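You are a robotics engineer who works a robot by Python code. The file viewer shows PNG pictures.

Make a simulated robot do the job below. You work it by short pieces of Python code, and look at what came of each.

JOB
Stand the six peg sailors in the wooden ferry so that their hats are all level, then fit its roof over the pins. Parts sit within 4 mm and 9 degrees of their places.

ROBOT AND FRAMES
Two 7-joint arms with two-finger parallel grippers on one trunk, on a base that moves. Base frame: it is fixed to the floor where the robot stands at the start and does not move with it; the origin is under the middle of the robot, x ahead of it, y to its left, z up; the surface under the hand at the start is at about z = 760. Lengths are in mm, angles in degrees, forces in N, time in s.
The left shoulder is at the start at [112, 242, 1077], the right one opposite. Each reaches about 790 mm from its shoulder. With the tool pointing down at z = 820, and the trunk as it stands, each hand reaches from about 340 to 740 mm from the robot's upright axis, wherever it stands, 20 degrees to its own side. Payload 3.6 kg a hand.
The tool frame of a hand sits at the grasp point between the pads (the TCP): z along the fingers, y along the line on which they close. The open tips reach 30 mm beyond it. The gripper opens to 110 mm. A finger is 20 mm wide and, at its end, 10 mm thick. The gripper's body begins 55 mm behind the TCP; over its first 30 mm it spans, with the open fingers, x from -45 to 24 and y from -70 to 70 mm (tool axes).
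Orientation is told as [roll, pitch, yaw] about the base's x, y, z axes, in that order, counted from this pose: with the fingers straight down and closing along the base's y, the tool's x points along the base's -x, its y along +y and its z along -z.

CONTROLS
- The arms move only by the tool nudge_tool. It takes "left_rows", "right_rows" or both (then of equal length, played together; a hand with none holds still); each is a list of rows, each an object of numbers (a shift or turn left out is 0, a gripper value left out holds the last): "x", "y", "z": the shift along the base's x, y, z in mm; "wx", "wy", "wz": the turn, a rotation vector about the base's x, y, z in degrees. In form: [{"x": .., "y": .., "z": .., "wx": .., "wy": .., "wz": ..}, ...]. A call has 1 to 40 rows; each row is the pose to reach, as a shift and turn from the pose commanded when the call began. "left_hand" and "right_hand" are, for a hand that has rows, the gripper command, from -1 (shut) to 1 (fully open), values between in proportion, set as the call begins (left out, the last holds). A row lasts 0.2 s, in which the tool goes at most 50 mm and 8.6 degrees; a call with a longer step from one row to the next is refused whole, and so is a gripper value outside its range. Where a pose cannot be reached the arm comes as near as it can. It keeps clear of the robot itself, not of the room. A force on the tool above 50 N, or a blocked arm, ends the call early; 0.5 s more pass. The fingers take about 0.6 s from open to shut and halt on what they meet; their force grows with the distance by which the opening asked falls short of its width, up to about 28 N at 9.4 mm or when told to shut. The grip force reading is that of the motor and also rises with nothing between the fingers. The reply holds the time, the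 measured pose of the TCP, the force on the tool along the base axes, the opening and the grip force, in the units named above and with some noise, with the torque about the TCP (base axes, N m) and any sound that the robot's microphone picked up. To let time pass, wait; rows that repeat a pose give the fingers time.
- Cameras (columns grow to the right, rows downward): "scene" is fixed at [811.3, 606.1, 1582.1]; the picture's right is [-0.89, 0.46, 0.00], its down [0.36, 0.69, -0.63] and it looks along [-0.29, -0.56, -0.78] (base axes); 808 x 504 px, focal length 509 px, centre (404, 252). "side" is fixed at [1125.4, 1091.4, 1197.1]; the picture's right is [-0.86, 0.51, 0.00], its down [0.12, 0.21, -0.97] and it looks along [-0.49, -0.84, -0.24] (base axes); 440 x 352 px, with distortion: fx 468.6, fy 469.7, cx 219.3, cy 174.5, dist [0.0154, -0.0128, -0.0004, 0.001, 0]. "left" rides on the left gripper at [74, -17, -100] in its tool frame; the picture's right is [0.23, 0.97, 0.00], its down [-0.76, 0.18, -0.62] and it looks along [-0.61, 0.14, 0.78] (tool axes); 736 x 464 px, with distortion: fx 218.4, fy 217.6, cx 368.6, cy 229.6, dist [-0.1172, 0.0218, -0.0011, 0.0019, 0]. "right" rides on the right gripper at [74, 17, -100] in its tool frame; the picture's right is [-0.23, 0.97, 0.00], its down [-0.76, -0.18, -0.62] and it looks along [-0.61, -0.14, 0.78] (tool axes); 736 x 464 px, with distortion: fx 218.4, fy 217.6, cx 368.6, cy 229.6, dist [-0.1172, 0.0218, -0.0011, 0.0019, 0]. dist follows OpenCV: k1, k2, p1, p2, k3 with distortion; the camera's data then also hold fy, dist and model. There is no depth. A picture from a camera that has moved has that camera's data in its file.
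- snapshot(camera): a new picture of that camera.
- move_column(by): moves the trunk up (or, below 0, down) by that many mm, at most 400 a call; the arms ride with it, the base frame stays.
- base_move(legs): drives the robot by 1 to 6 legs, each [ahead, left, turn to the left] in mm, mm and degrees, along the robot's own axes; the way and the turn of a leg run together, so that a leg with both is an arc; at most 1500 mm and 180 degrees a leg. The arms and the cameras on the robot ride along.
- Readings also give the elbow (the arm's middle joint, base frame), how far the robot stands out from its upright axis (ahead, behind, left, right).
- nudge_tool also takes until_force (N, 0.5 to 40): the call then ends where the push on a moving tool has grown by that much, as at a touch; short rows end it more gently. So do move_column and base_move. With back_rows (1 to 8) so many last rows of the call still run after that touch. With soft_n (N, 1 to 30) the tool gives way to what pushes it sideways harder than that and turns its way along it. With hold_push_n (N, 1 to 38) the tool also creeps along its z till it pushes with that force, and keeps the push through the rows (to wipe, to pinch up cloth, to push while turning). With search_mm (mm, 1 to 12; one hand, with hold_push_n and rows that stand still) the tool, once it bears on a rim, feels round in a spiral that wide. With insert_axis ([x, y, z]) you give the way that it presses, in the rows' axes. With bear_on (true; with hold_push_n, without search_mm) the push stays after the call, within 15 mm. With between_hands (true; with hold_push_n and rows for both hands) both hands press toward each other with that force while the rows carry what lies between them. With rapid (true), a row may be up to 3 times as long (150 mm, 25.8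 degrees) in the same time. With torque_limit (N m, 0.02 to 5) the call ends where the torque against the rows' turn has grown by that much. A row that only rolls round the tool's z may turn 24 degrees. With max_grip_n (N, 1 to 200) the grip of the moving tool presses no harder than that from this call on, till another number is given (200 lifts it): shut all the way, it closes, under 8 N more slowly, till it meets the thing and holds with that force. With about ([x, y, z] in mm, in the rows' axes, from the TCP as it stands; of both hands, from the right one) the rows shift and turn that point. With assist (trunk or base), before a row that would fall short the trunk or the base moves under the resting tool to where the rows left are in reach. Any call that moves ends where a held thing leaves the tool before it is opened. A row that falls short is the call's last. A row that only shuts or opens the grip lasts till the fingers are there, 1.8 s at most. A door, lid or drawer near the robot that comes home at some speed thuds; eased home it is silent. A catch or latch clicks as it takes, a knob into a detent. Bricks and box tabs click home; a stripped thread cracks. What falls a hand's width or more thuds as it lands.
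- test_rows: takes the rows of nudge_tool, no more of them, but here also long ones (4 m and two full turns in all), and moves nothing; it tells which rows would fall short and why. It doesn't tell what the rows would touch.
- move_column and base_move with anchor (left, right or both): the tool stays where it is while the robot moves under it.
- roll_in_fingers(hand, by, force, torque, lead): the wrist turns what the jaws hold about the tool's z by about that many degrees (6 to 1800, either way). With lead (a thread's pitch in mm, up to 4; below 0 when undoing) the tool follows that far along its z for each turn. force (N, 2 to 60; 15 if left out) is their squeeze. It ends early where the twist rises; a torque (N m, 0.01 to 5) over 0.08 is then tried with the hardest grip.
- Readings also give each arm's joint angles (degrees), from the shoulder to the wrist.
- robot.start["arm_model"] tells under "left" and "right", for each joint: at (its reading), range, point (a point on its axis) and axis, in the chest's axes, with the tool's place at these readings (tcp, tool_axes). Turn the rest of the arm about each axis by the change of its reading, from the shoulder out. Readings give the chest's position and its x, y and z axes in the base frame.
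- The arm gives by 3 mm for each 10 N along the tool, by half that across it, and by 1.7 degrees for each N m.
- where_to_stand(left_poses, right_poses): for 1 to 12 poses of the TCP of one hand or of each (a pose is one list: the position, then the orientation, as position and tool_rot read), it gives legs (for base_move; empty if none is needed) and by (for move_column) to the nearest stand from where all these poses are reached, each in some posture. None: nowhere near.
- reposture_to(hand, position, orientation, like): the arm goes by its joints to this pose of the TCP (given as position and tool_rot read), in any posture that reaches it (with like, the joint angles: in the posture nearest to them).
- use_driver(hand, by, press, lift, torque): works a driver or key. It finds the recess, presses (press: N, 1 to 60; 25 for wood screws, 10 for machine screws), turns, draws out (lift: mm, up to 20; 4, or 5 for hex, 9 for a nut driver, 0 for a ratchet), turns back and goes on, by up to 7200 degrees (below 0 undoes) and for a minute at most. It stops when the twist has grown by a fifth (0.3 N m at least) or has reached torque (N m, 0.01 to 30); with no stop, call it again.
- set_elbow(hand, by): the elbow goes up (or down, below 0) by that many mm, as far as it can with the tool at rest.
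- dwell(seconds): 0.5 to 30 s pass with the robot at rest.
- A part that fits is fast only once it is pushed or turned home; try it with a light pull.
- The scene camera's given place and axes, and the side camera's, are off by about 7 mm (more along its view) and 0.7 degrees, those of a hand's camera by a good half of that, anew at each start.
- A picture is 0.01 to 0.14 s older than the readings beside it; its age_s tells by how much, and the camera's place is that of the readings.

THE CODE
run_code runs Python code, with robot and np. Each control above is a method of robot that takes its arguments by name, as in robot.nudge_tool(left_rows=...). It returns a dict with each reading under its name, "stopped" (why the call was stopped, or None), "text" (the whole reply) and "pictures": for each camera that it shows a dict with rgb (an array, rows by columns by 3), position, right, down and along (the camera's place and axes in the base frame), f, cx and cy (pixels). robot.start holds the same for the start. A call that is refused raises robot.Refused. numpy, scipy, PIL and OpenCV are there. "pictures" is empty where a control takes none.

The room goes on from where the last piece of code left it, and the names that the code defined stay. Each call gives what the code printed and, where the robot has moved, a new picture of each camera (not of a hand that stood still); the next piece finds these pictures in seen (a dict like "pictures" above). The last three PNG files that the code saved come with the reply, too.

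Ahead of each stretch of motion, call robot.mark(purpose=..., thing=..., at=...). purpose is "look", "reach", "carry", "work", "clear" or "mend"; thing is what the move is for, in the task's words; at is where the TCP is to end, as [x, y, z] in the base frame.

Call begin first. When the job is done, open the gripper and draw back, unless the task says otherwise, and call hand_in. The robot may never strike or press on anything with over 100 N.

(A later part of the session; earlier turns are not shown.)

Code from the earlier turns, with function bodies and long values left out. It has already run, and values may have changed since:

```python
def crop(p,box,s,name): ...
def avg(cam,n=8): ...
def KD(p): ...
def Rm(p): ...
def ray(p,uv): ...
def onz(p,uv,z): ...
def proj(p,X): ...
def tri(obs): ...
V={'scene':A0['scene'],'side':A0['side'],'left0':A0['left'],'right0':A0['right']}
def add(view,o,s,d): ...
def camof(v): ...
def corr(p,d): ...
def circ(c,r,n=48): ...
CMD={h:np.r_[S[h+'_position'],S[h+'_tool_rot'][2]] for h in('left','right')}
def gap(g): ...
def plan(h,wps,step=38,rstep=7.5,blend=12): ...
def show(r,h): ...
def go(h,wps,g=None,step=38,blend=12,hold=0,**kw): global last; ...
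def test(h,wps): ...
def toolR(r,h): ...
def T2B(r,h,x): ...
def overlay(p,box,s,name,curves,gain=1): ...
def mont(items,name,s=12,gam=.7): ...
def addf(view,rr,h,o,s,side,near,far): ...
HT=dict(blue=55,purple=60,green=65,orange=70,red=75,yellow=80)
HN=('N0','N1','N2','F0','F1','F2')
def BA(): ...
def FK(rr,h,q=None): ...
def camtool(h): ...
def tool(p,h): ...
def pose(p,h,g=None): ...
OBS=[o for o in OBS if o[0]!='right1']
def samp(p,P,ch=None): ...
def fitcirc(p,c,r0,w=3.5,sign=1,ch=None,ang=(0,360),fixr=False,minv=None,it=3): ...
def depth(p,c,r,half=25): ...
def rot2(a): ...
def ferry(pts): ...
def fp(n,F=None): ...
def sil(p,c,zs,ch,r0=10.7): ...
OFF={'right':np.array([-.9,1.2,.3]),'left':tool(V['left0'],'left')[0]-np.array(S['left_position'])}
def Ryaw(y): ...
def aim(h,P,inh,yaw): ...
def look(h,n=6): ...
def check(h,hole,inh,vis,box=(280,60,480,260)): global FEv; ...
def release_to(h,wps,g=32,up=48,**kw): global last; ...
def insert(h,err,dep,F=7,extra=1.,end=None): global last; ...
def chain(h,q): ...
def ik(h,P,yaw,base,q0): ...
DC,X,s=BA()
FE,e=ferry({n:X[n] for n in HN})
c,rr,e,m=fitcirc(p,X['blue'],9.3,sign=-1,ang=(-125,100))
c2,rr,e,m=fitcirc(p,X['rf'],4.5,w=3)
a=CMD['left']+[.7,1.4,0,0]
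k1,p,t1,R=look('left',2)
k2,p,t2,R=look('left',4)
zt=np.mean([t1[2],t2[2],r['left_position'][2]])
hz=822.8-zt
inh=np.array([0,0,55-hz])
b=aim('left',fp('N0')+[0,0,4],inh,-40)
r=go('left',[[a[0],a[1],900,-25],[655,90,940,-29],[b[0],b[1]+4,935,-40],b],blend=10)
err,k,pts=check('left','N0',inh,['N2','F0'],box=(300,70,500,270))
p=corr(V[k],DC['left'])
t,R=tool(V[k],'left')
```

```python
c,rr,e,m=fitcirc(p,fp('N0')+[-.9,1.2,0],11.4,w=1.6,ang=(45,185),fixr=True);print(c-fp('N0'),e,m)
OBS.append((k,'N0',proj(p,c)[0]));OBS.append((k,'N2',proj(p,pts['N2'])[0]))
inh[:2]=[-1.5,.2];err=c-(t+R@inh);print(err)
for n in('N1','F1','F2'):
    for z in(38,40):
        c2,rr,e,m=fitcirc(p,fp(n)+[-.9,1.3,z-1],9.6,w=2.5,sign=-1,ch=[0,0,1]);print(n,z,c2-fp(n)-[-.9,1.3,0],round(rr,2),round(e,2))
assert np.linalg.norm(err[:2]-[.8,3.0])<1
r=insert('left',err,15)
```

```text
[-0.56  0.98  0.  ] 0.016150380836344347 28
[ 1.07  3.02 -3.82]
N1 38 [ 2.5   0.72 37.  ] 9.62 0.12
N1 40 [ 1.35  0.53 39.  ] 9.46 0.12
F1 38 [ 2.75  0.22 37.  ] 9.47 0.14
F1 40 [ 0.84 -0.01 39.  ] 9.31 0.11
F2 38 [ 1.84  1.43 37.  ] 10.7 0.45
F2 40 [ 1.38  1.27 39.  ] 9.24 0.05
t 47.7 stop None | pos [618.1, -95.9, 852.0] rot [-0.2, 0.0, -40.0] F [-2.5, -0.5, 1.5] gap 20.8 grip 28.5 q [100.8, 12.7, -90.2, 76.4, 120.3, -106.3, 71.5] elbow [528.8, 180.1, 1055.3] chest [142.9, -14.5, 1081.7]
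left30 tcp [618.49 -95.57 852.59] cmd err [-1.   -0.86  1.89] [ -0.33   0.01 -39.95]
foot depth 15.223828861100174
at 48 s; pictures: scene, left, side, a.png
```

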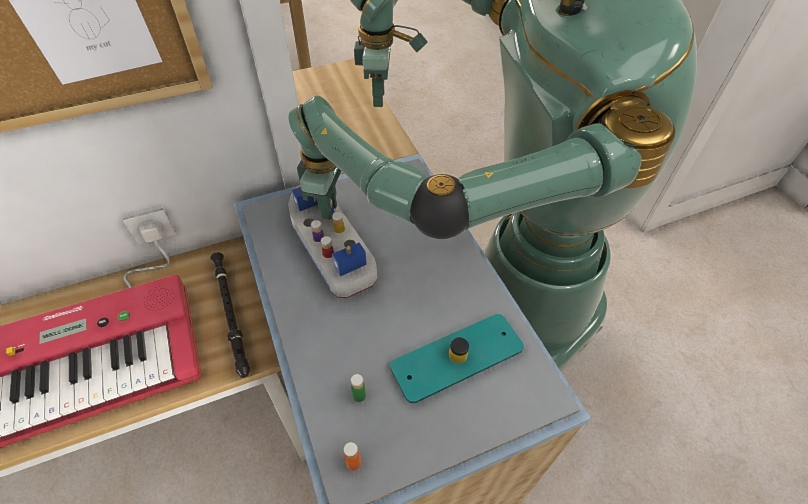

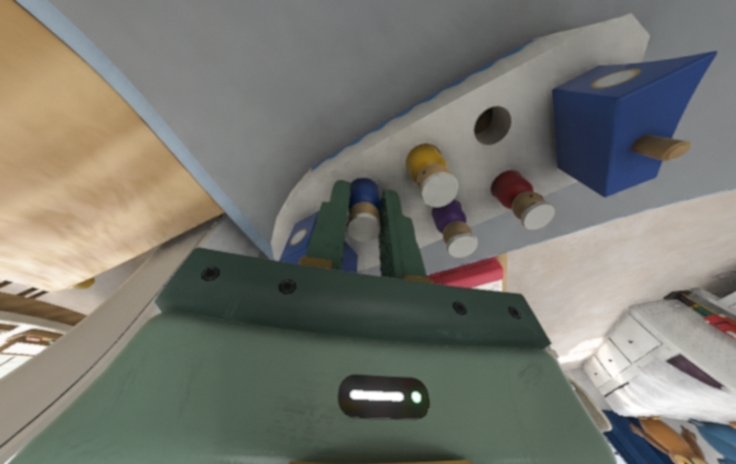

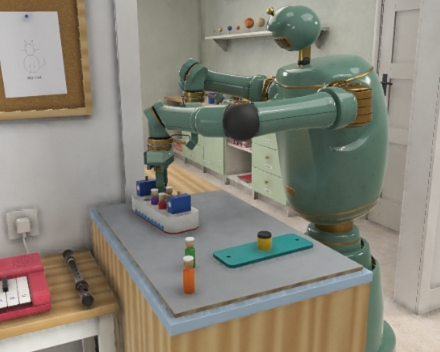

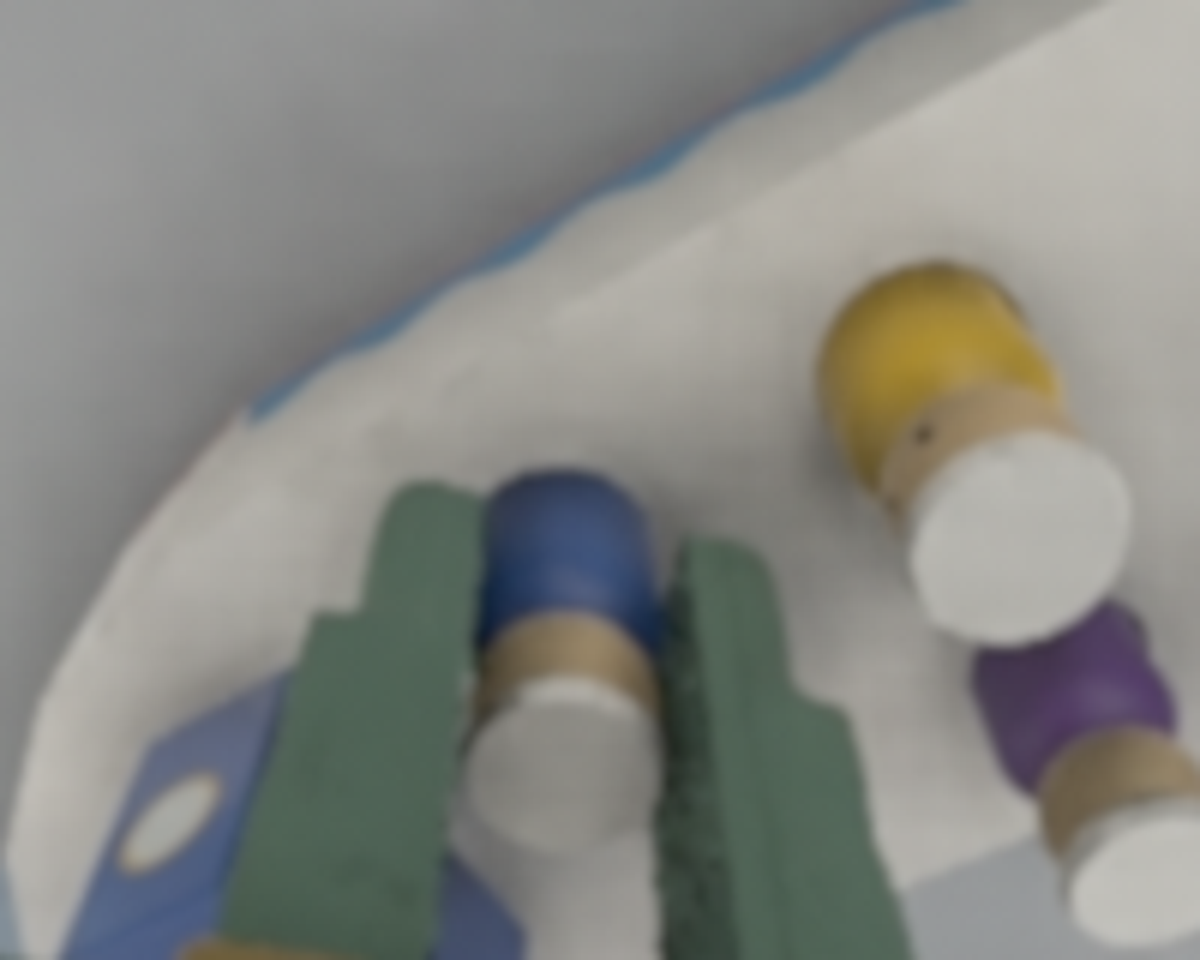

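```python
robot.mark(purpose='clear',thing='blue peg sailor',at=list(CMD['left'][:3]+[0,0,60]))
r=go('left',[CMD['left']+[-.6,0,.5,0]],g=32)
robot.mark(purpose='reach',thing='orange peg sailor',at=[*X['orange'][:2],835])
c=CMD['left'].copy();OFF['left']=np.array([-1.3,-1,2.])
a=aim('left',X['orange']+[0,0,43],np.zeros(3),-20)
r=go('left',[c+[0,0,66,0],a+[0,0,30,0],a],blend=10,step=44)
k,p,t,R=look('left')
c,rr,e,m=fitcirc(p,X['orange'],9.5,sign=-1,ang=(-120,105));print(c,c-X['orange'],rr,e,m)
overlay(p,(320,135,420,225),12,'a.png',[circ(c,9.6),circ(c-[0,0,68],10.9)],gain=1.3)
```

```text
t 48.3 stop None | pos [617.9, -95.8, 852.3] rot [0.3, 0.1, -40.0] F [-0.3, 0.3, 0.2] gap 31.4 grip 0.1 q [101.0, 12.5, -90.5, 76.5, 120.4, -106.7, 71.9] elbow [530.3, 176.6, 1056.8] chest [143.0, -14.4, 1081.7]
t 52.1 stop None | pos [766.6, 365.7, 881.4] rot [-0.3, 0.2, -20.1] F [0.1, -0.2, 1.0] gap 31.4 grip 0.0 q [100.0, 53.0, -80.9, 49.8, 121.4, -112.5, 27.2] elbow [479.5, 392.1, 1067.0] chest [143.1, -14.3, 1081.7]
left31 tcp [766.92 366.5  881.91] cmd err [-1.39  1.95  3.47] [ -0.11  -0.03 -19.96]
[766.39 364.48 837.45] [-0.62  0.92  0.  ] 9.602854456541172 0.10703183896073121 45
at 52 s; pictures: scene, left, side, a.png
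```

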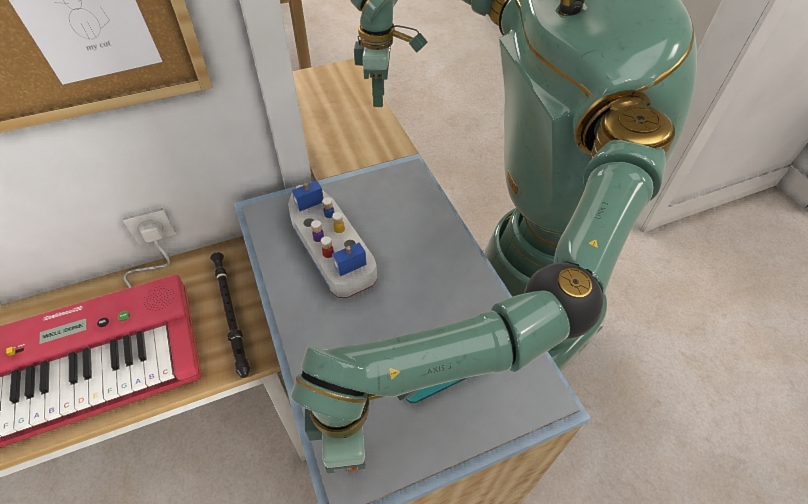

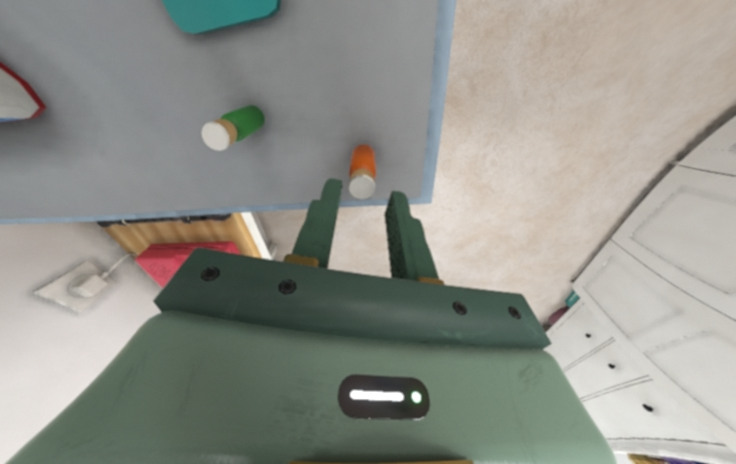

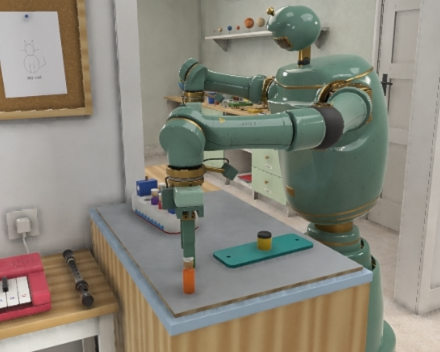

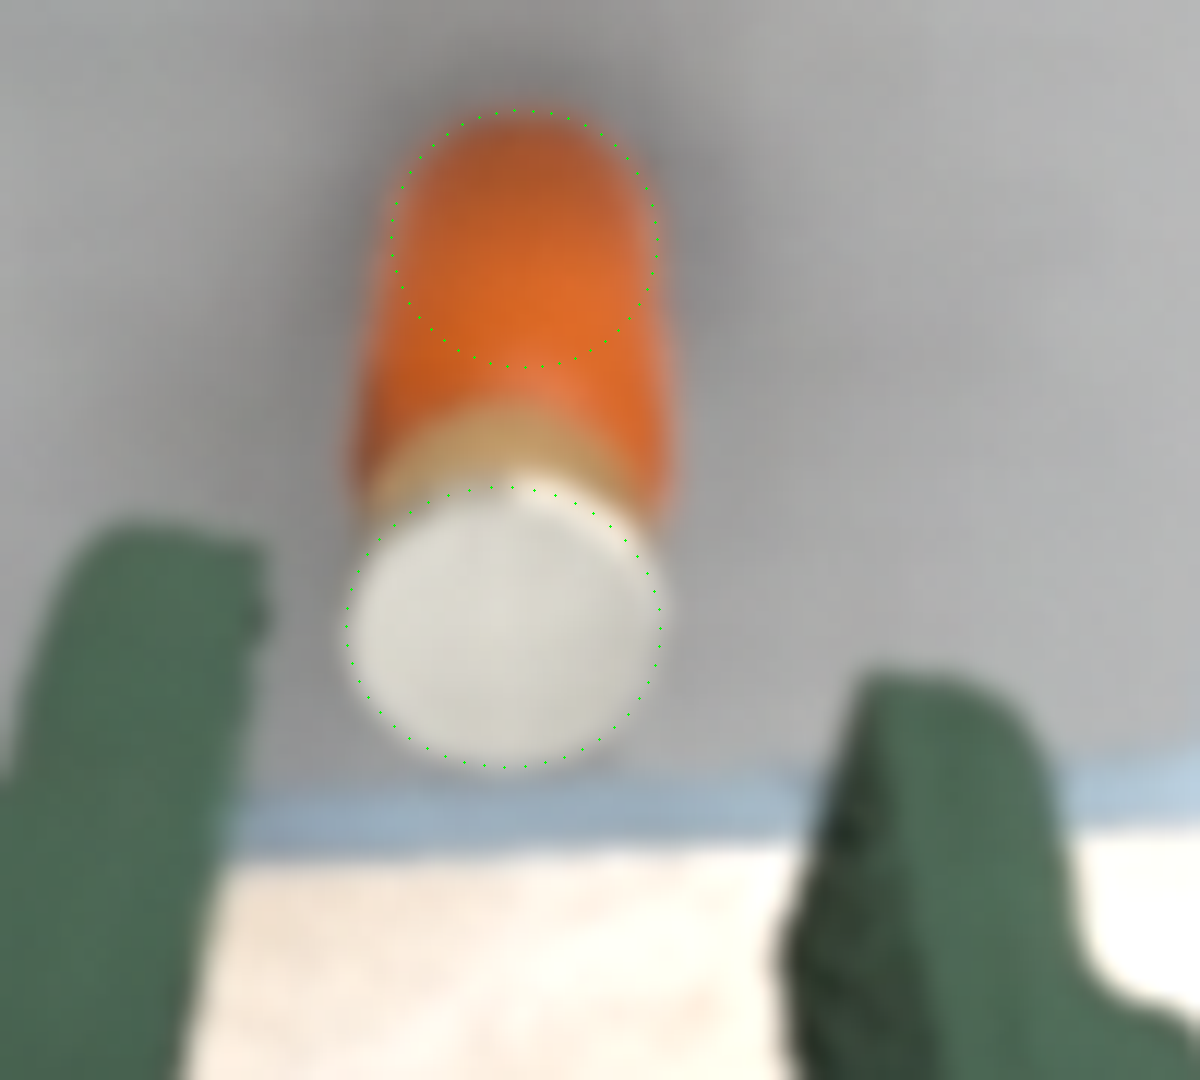

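```python
OBS.append((k,'orange',proj(p,c)[0]))
d=c-t;a=CMD['left']+[d[0]+.3,d[1]-.1,0,0];a[2]=832.3
r=go('left',[a+[0,0,34,0],a],step=25,blend=4)
k1,p,t1,R=look('left',2)
r=go('left',[a],g=0)
k2,p,t2,R=look('left',4)
zt=np.mean([t1[2],t2[2],r['left_position'][2]]);hz=837.6-zt;print(hz)
assert 19<r['left_finger_gap']<22.5
inh=np.array([0,0,70-hz]);OFF['left']=np.array([-1.3,-1.6,1.5])
robot.mark(purpose='carry',thing='orange peg sailor',at=[*fp('F0')[:2],852])
b=aim('left',fp('F0')+[0,0,4],inh,-40)
r=go('left',[[a[0],a[1],925,-20],[b[0],b[1]+3,948,-40],b],blend=10,step=42)
err,k,pts=check('left','F0',inh,['N2'],box=(280,70,480,270))
p=corr(V[k],DC['left']);t,R=tool(V[k],'left')
overlay(p,(325,145,400,250),11,'b.png',[circ(t+R@(inh-[0,0,70]),9.6),circ(t+R@(inh-[0,0,2]),10.9)],gain=1.3)
```

```text
t 53.3 stop None | pos [767.4, 361.4, 833.8] rot [-0.2, 0.2, -19.9] F [0.0, -0.3, 0.2] gap 31.4 grip 0.1 q [94.4, 52.3, -80.2, 49.4, 117.6, -105.4, 23.9] elbow [478.2, 386.1, 1044.8] chest [143.2, -14.3, 1081.7]
left32 tcp [767.17 362.71 836.  ] cmd err [-0.91  0.28  3.7 ] [ -0.18  -0.04 -20.09]
t 53.8 stop None | pos [767.0, 361.6, 833.6] rot [-0.3, 0.2, -19.9] F [-0.5, -0.1, 0.9] gap 20.6 grip 28.0 q [94.3, 52.3, -80.1, 49.4, 117.7, -105.3, 23.8] elbow [477.4, 387.4, 1044.7] chest [143.0, -14.4, 1081.8]
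left33 tcp [766.75 362.86 835.89] cmd err [-1.33  0.43  3.59] [ -0.21  -0.04 -20.09]
2.4355453089190178
t 57.9 stop None | pos [662.6, -92.5, 887.4] rot [0.1, 0.0, -39.8] F [0.5, -0.1, -0.5] gap 20.5 grip 28.2 q [104.1, 9.8, -88.5, 64.0, 124.5, -110.8, 64.3] elbow [526.3, 163.0, 1075.2] chest [143.2, -14.6, 1081.6]
left34 tcp [662.62 -93.2  887.59] cmd err [-3.01  0.18  3.03] [  0.15  -0.11 -39.73]
N2 [-0.66  0.34] 11.46 0.09 72 (np.float64(26.75), np.float64(0.054))
foot [662.84 -93.15 820.03] to hole [ 0.84 -1.49 -5.53]
at 58 s; pictures: scene, left, side, a.png, b.png
```

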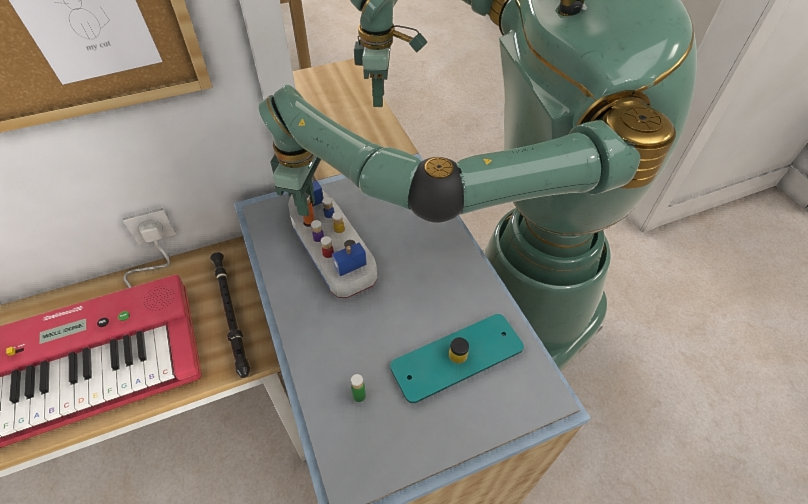

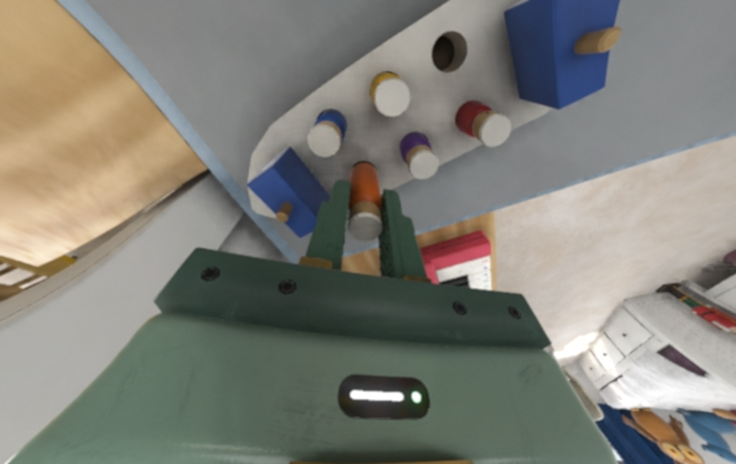

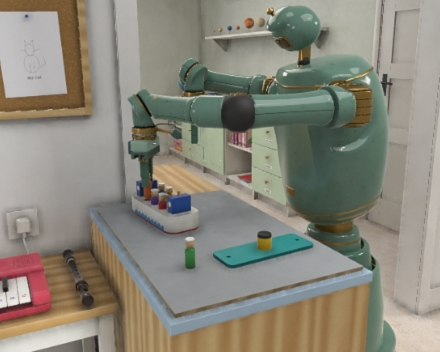

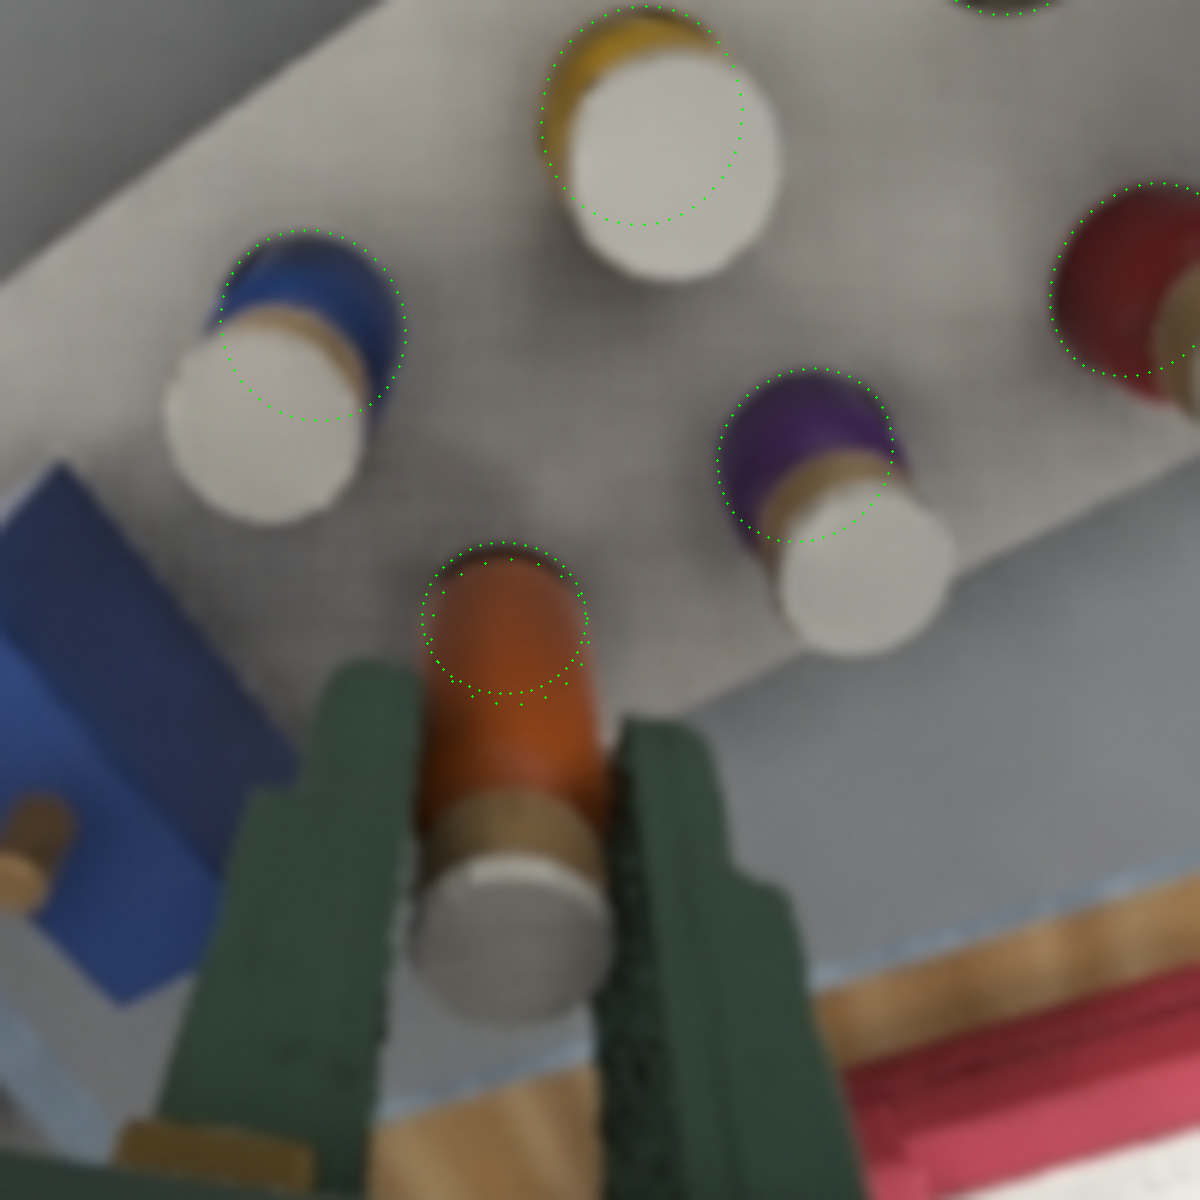

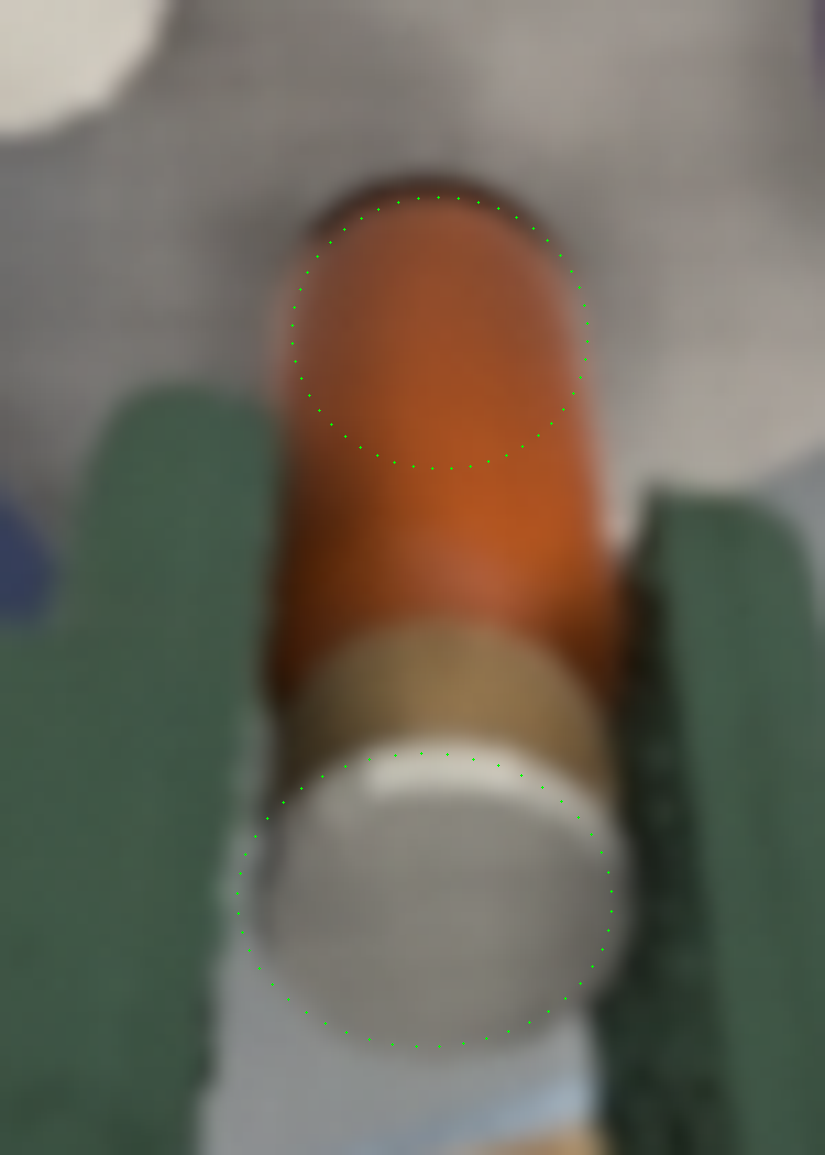

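```python
ko=k
r=insert('left',np.array([1.4,-.72,-5.5]),30,end=[.8,-1.15])
```

```text
t 60.4 stop None | pos [664.7, -94.0, 850.4] rot [0.1, 0.0, -39.7] F [0.3, 0.3, -0.1] gap 20.5 grip 27.9 q [100.1, 9.0, -88.8, 62.4, 119.6, -107.0, 61.6] elbow [525.3, 158.5, 1052.2] chest [143.1, -14.5, 1081.6]
left35 tcp [663.55 -95.03 851.52] cmd err [-2.89 -0.5   3.45] [  0.05  -0.08 -39.75]
foot depth 30.548386001667723
at 60 s; pictures: scene, left, side, a.png
```

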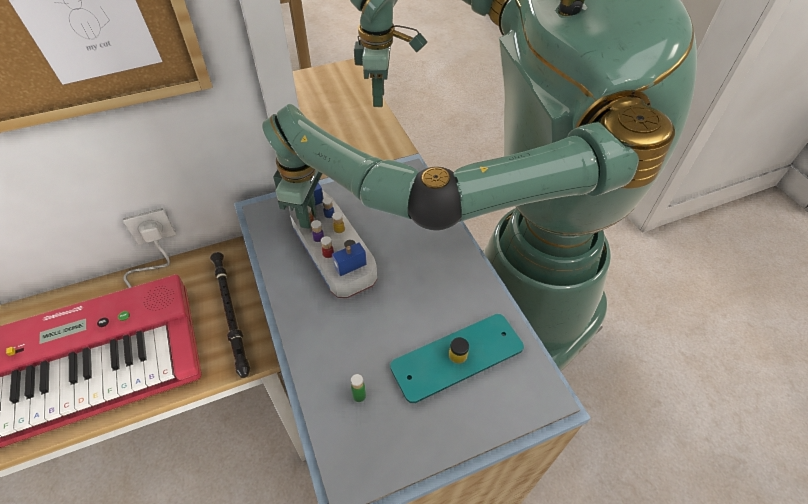

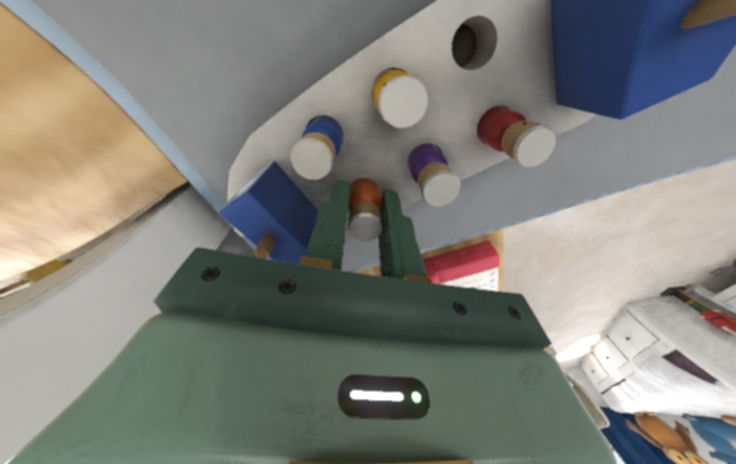

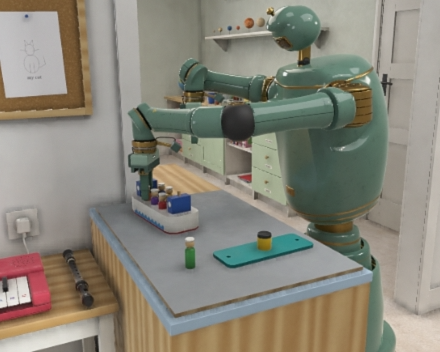

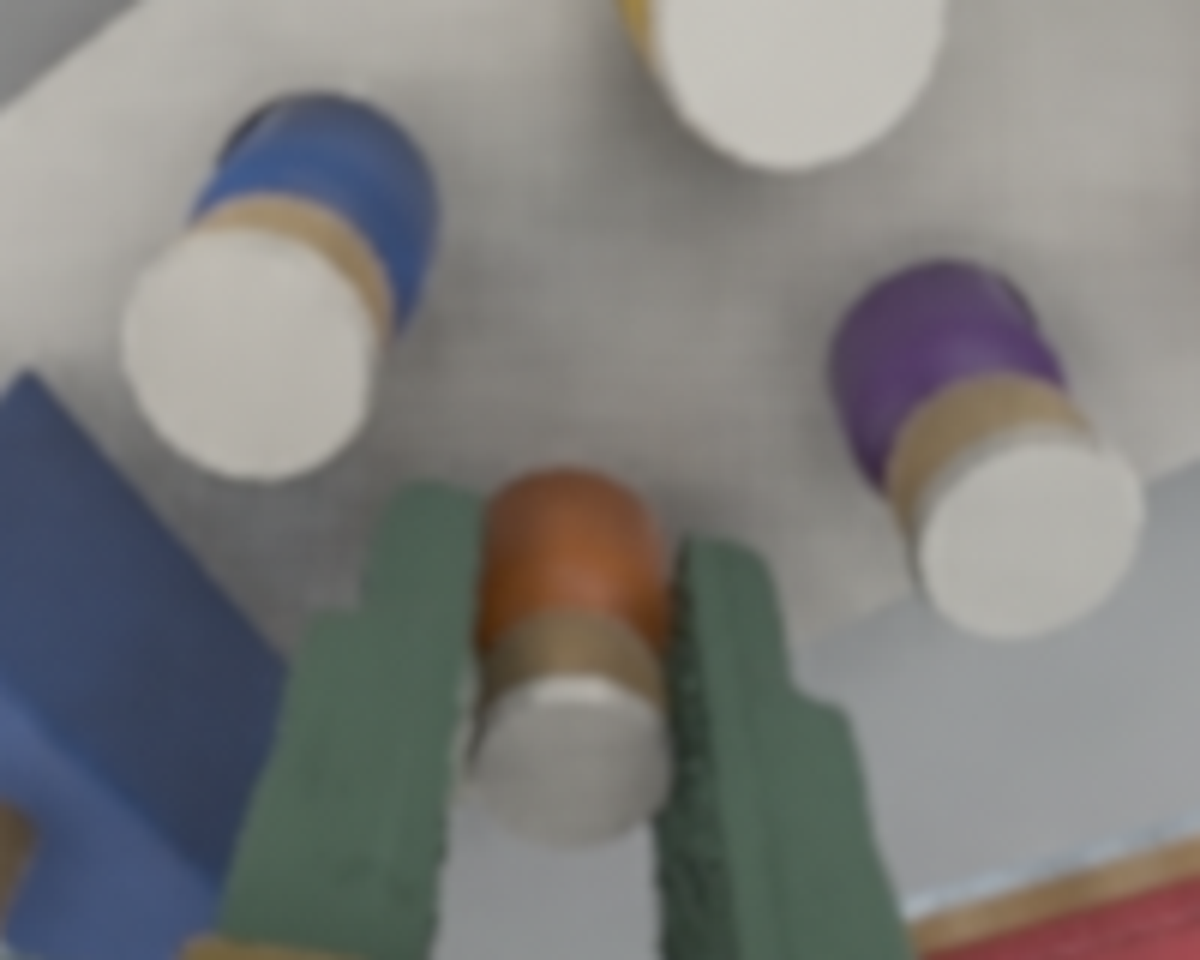

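```python
robot.mark(purpose='clear',thing='orange peg sailor',at=list(CMD['left'][:3]+[0,0,60]))
r=go('left',[CMD['left']],g=32)
kk,_,_,_=look('left');mont([(V['left35'],(320,160,410,250)),(V[kk],(320,160,410,250))],'b.png',s=7)
robot.mark(purpose='reach',thing='green peg sailor',at=[*X['green'][:2],830])
c=CMD['left'].copy();OFF['left']=np.array([-1.,.3,3.])
a=aim('left',X['green']+[0,0,43],np.zeros(3),-25)
r=go('left',[c+[0,0,66,0],a+[0,0,32,0],a],blend=10,step=44)
k,p,t,R=look('left')
c,rr,e,m=fitcirc(p,X['green'],9.5,sign=-1,ang=(-125,100));print(c,c-X['green'],rr,e,m)
overlay(p,(320,135,420,225),12,'a.png',[circ(c,9.6),circ(c-[0,0,63],10.9)],gain=1.3)
```

```text
t 61.1 stop None | pos [665.2, -94.2, 848.7] rot [0.0, 0.0, -40.0] F [0.5, -0.4, 0.1] gap 31.6 grip 0.1 q [100.1, 9.0, -88.7, 62.2, 119.6, -107.1, 61.2] elbow [525.3, 158.5, 1052.2] chest [143.1, -14.5, 1081.6]
left36 tcp [663.81 -94.3  849.95] cmd err [-2.63  0.23  1.88] [  0.06   0.06 -40.05]
t 64.0 stop None | pos [716.2, 269.8, 875.8] rot [-0.1, 0.0, -25.0] F [0.9, 0.8, -0.3] gap 31.6 grip 0.2 q [99.6, 57.8, -83.9, 79.0, 122.8, -110.9, 46.0] elbow [463.9, 410.6, 1060.3] chest [143.2, -14.3, 1081.6]
left37 tcp [716.17 269.57 876.09] cmd err [-0.63  1.77  3.7 ] [  0.08  -0.05 -25.02]
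[715.59 268.06 832.39] [-0.21 -0.04  0.  ] 9.554107353319836 0.12032607896687786 45
at 64 s; pictures: scene, left, side, b.png, a.png
```

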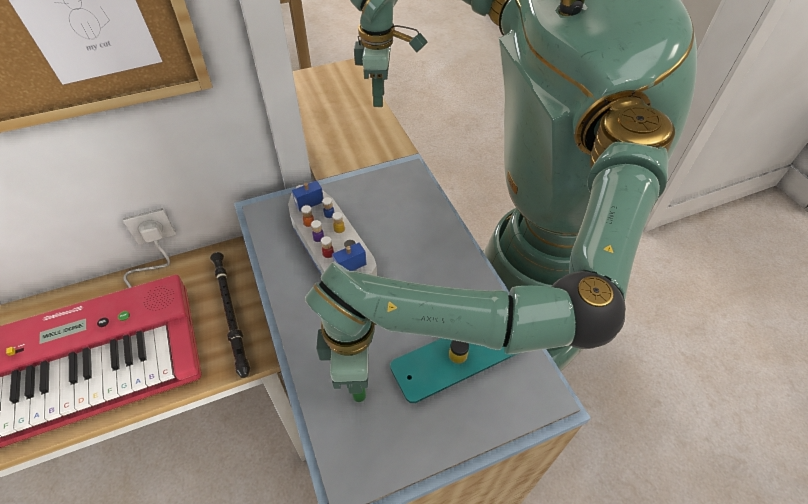

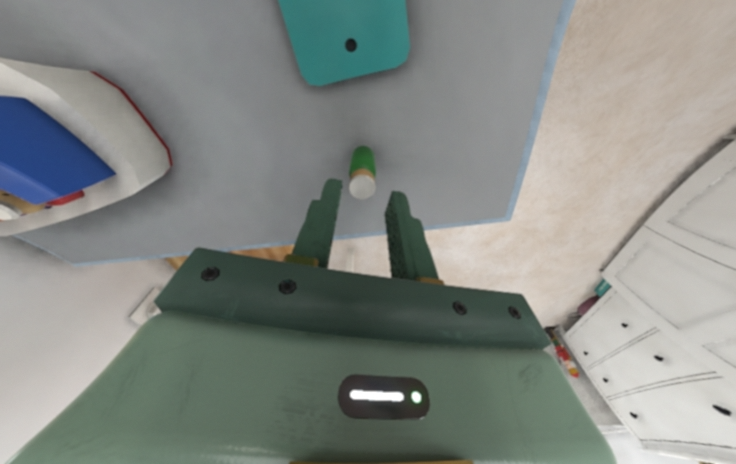

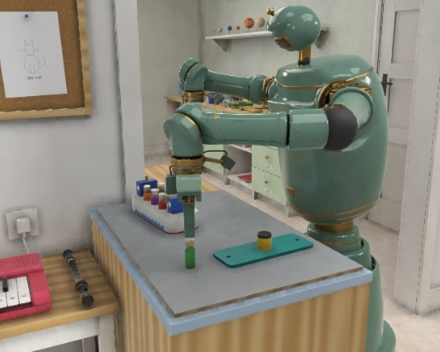

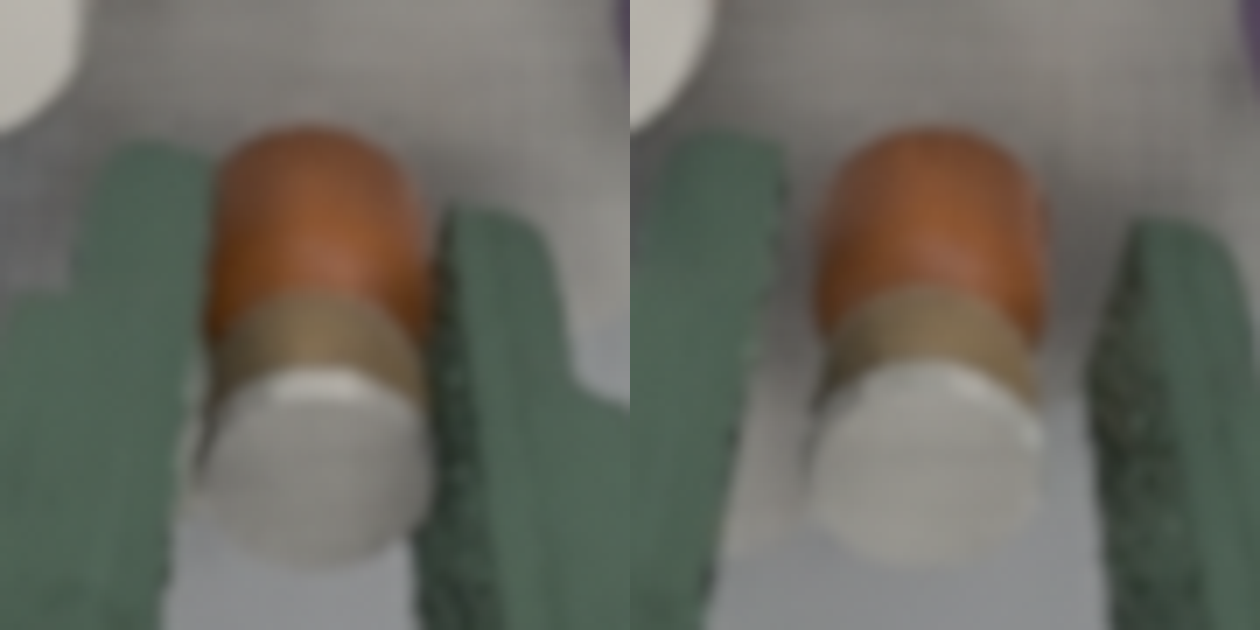

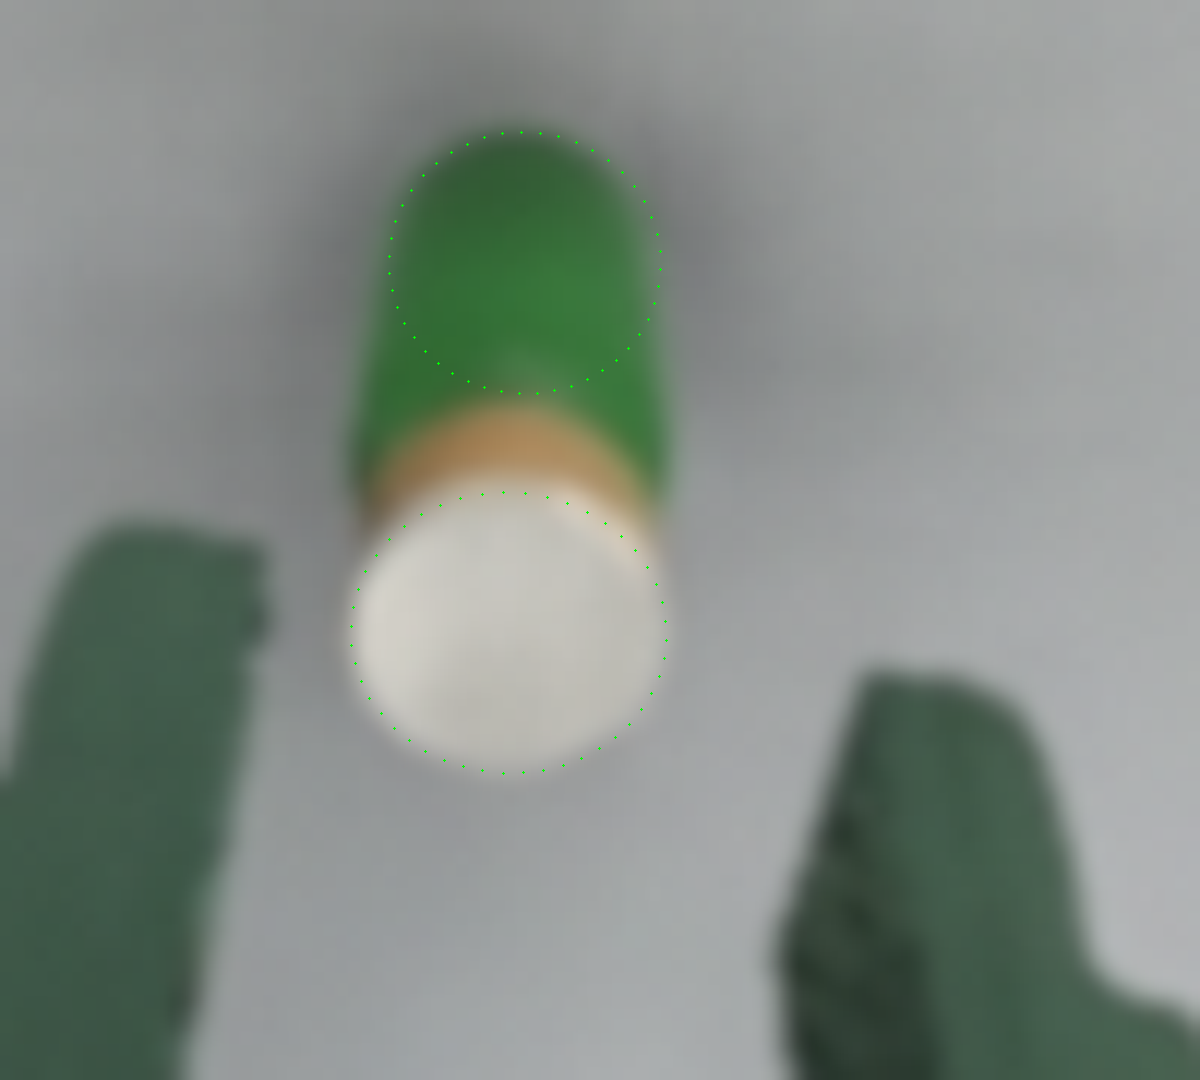

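```python
OBS.append((k,'green',proj(p,c)[0]))
c2,rr,e,m=fitcirc(p,X['rf'],4.5,w=3);print('rf',c2-X['rf'],rr,e);OBS.append((k,'rf',proj(p,c2)[0]))
a=CMD['left']+[-.1,-.8,0,0];a[2]=827.3
r=go('left',[a],step=25)
k1,p,t1,R=look('left',2)
r=go('left',[a],g=0)
k2,p,t2,R=look('left',4)
zt=np.mean([t1[2],t2[2],r['left_position'][2]]);hz=832.6-zt;print(hz)
assert 19<r['left_finger_gap']<22.5
inh=np.array([0,0,65-hz]);OFF['left']=np.array([-1.8,-1.2,2.5])
robot.mark(purpose='carry',thing='green peg sailor',at=[*fp('N2')[:2],852])
b=aim('left',fp('N2')+[0,0,4.5],inh,-40)
r=go('left',[[a[0],a[1],880,-25],[655,105,946,-35],[b[0]+1,b[1]+2,944,-40],b],blend=10,step=42)
k,p,t,R=look('left')
c,rr,e,m=fitcirc(p,fp('N2')+[-.6,.6,0],11.4,w=2,ang=(95,205),fixr=True);print(c-fp('N2'),e,m,c-(t+R@inh))
overlay(p,(325,145,400,250),11,'b.png',[circ(t+R@(inh-[0,0,65]),9.6),circ(t+R@(inh-[0,0,2]),10.9,24),circ(c,11.5)],gain=1.3)
```

```text
rf [-0.95  0.02  0.  ] 4.197205337678861 0.009198373711299723
t 65.2 stop None | pos [717.7, 266.9, 828.7] rot [-0.1, 0.0, -25.0] F [0.6, 0.8, 0.0] gap 31.6 grip 0.0 q [93.8, 56.8, -83.6, 78.1, 117.1, -103.9, 42.6] elbow [461.1, 408.6, 1043.4] chest [143.2, -14.3, 1081.6]
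left38 tcp [716.11 266.68 830.42] cmd err [-0.59 -0.32  3.12] [  0.1    0.01 -24.92]
t 65.8 stop None | pos [717.3, 267.2, 829.0] rot [-0.1, 0.0, -25.0] F [-0.6, 0.1, 0.6] gap 20.5 grip 28.3 q [93.9, 56.9, -83.6, 78.2, 117.2, -104.0, 42.7] elbow [461.1, 408.6, 1043.4] chest [143.2, -14.3, 1081.6]
left39 tcp [715.76 266.95 830.78] cmd err [-0.94 -0.05  3.48] [  0.09   0.03 -24.95]
2.5330275772004143
t 68.8 stop None | pos [613.4, -5.8, 879.1] rot [-0.1, -0.1, -40.1] F [0.0, 0.2, -0.2] gap 20.5 grip 28.1 q [103.5, 29.5, -89.5, 94.0, 123.9, -109.2, 73.4] elbow [528.4, 271.8, 1072.1] chest [143.3, -14.4, 1081.6]
left40 tcp [613.89  -5.6  878.37] cmd err [-0.82 -0.91 -0.6 ] [ -0.16  -0.01 -39.98]
[-0.73  0.69  0.  ] 0.008319002500916994 22 [-1.6   0.54 -1.4 ]
at 69 s; pictures: scene, left, side, b.png
```

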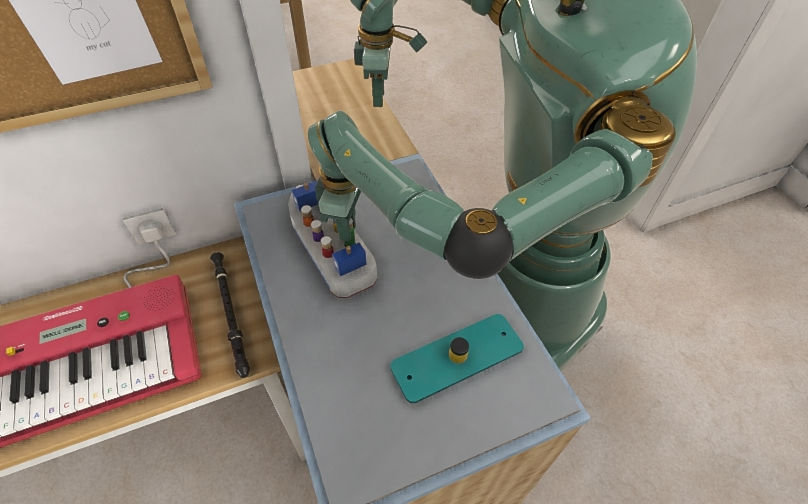

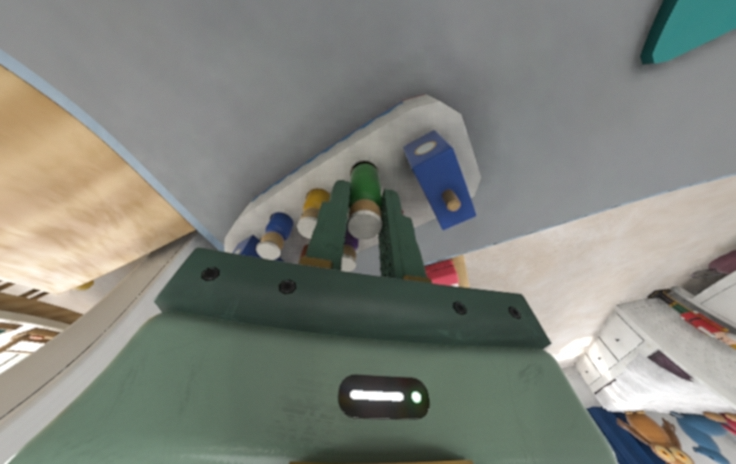

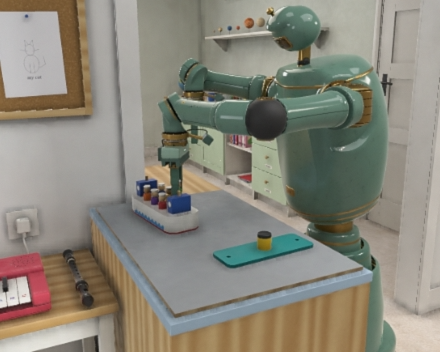

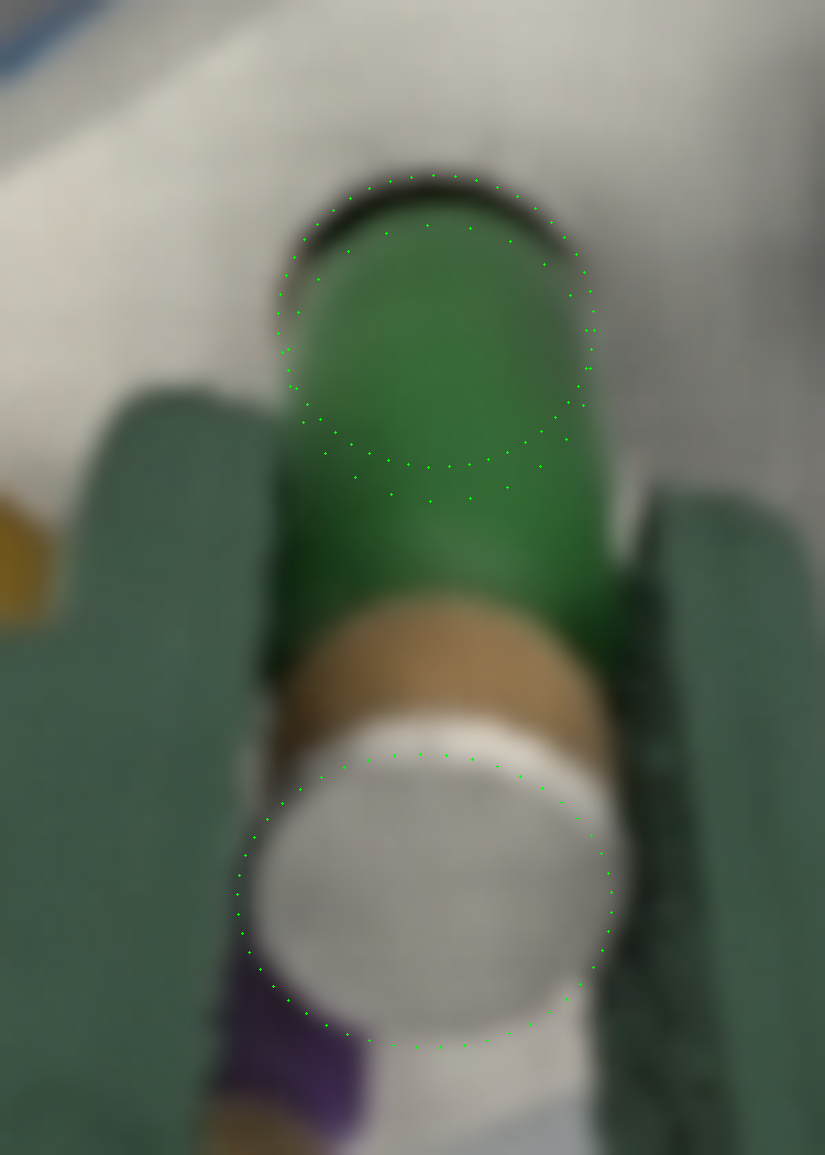

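```python
kg=k
r=insert('left',np.array([0,-.2,-2.0]),25,end=[-.3,-.4],extra=2.)
```

```text
t 71.1 stop None | pos [613.5, -5.1, 851.6] rot [0.0, -0.4, -39.9] F [2.5, -2.0, 1.6] gap 20.5 grip 28.0 q [100.1, 29.7, -89.7, 94.3, 119.3, -106.5, 72.3] elbow [526.6, 273.1, 1055.9] chest [143.3, -14.7, 1081.6]
left41 tcp [612.46  -5.84 852.2 ] cmd err [-1.96 -0.74  2.23] [ -0.03  -0.32 -39.96]
foot depth 24.765400794072093
at 71 s; pictures: scene, left, side, a.png
```

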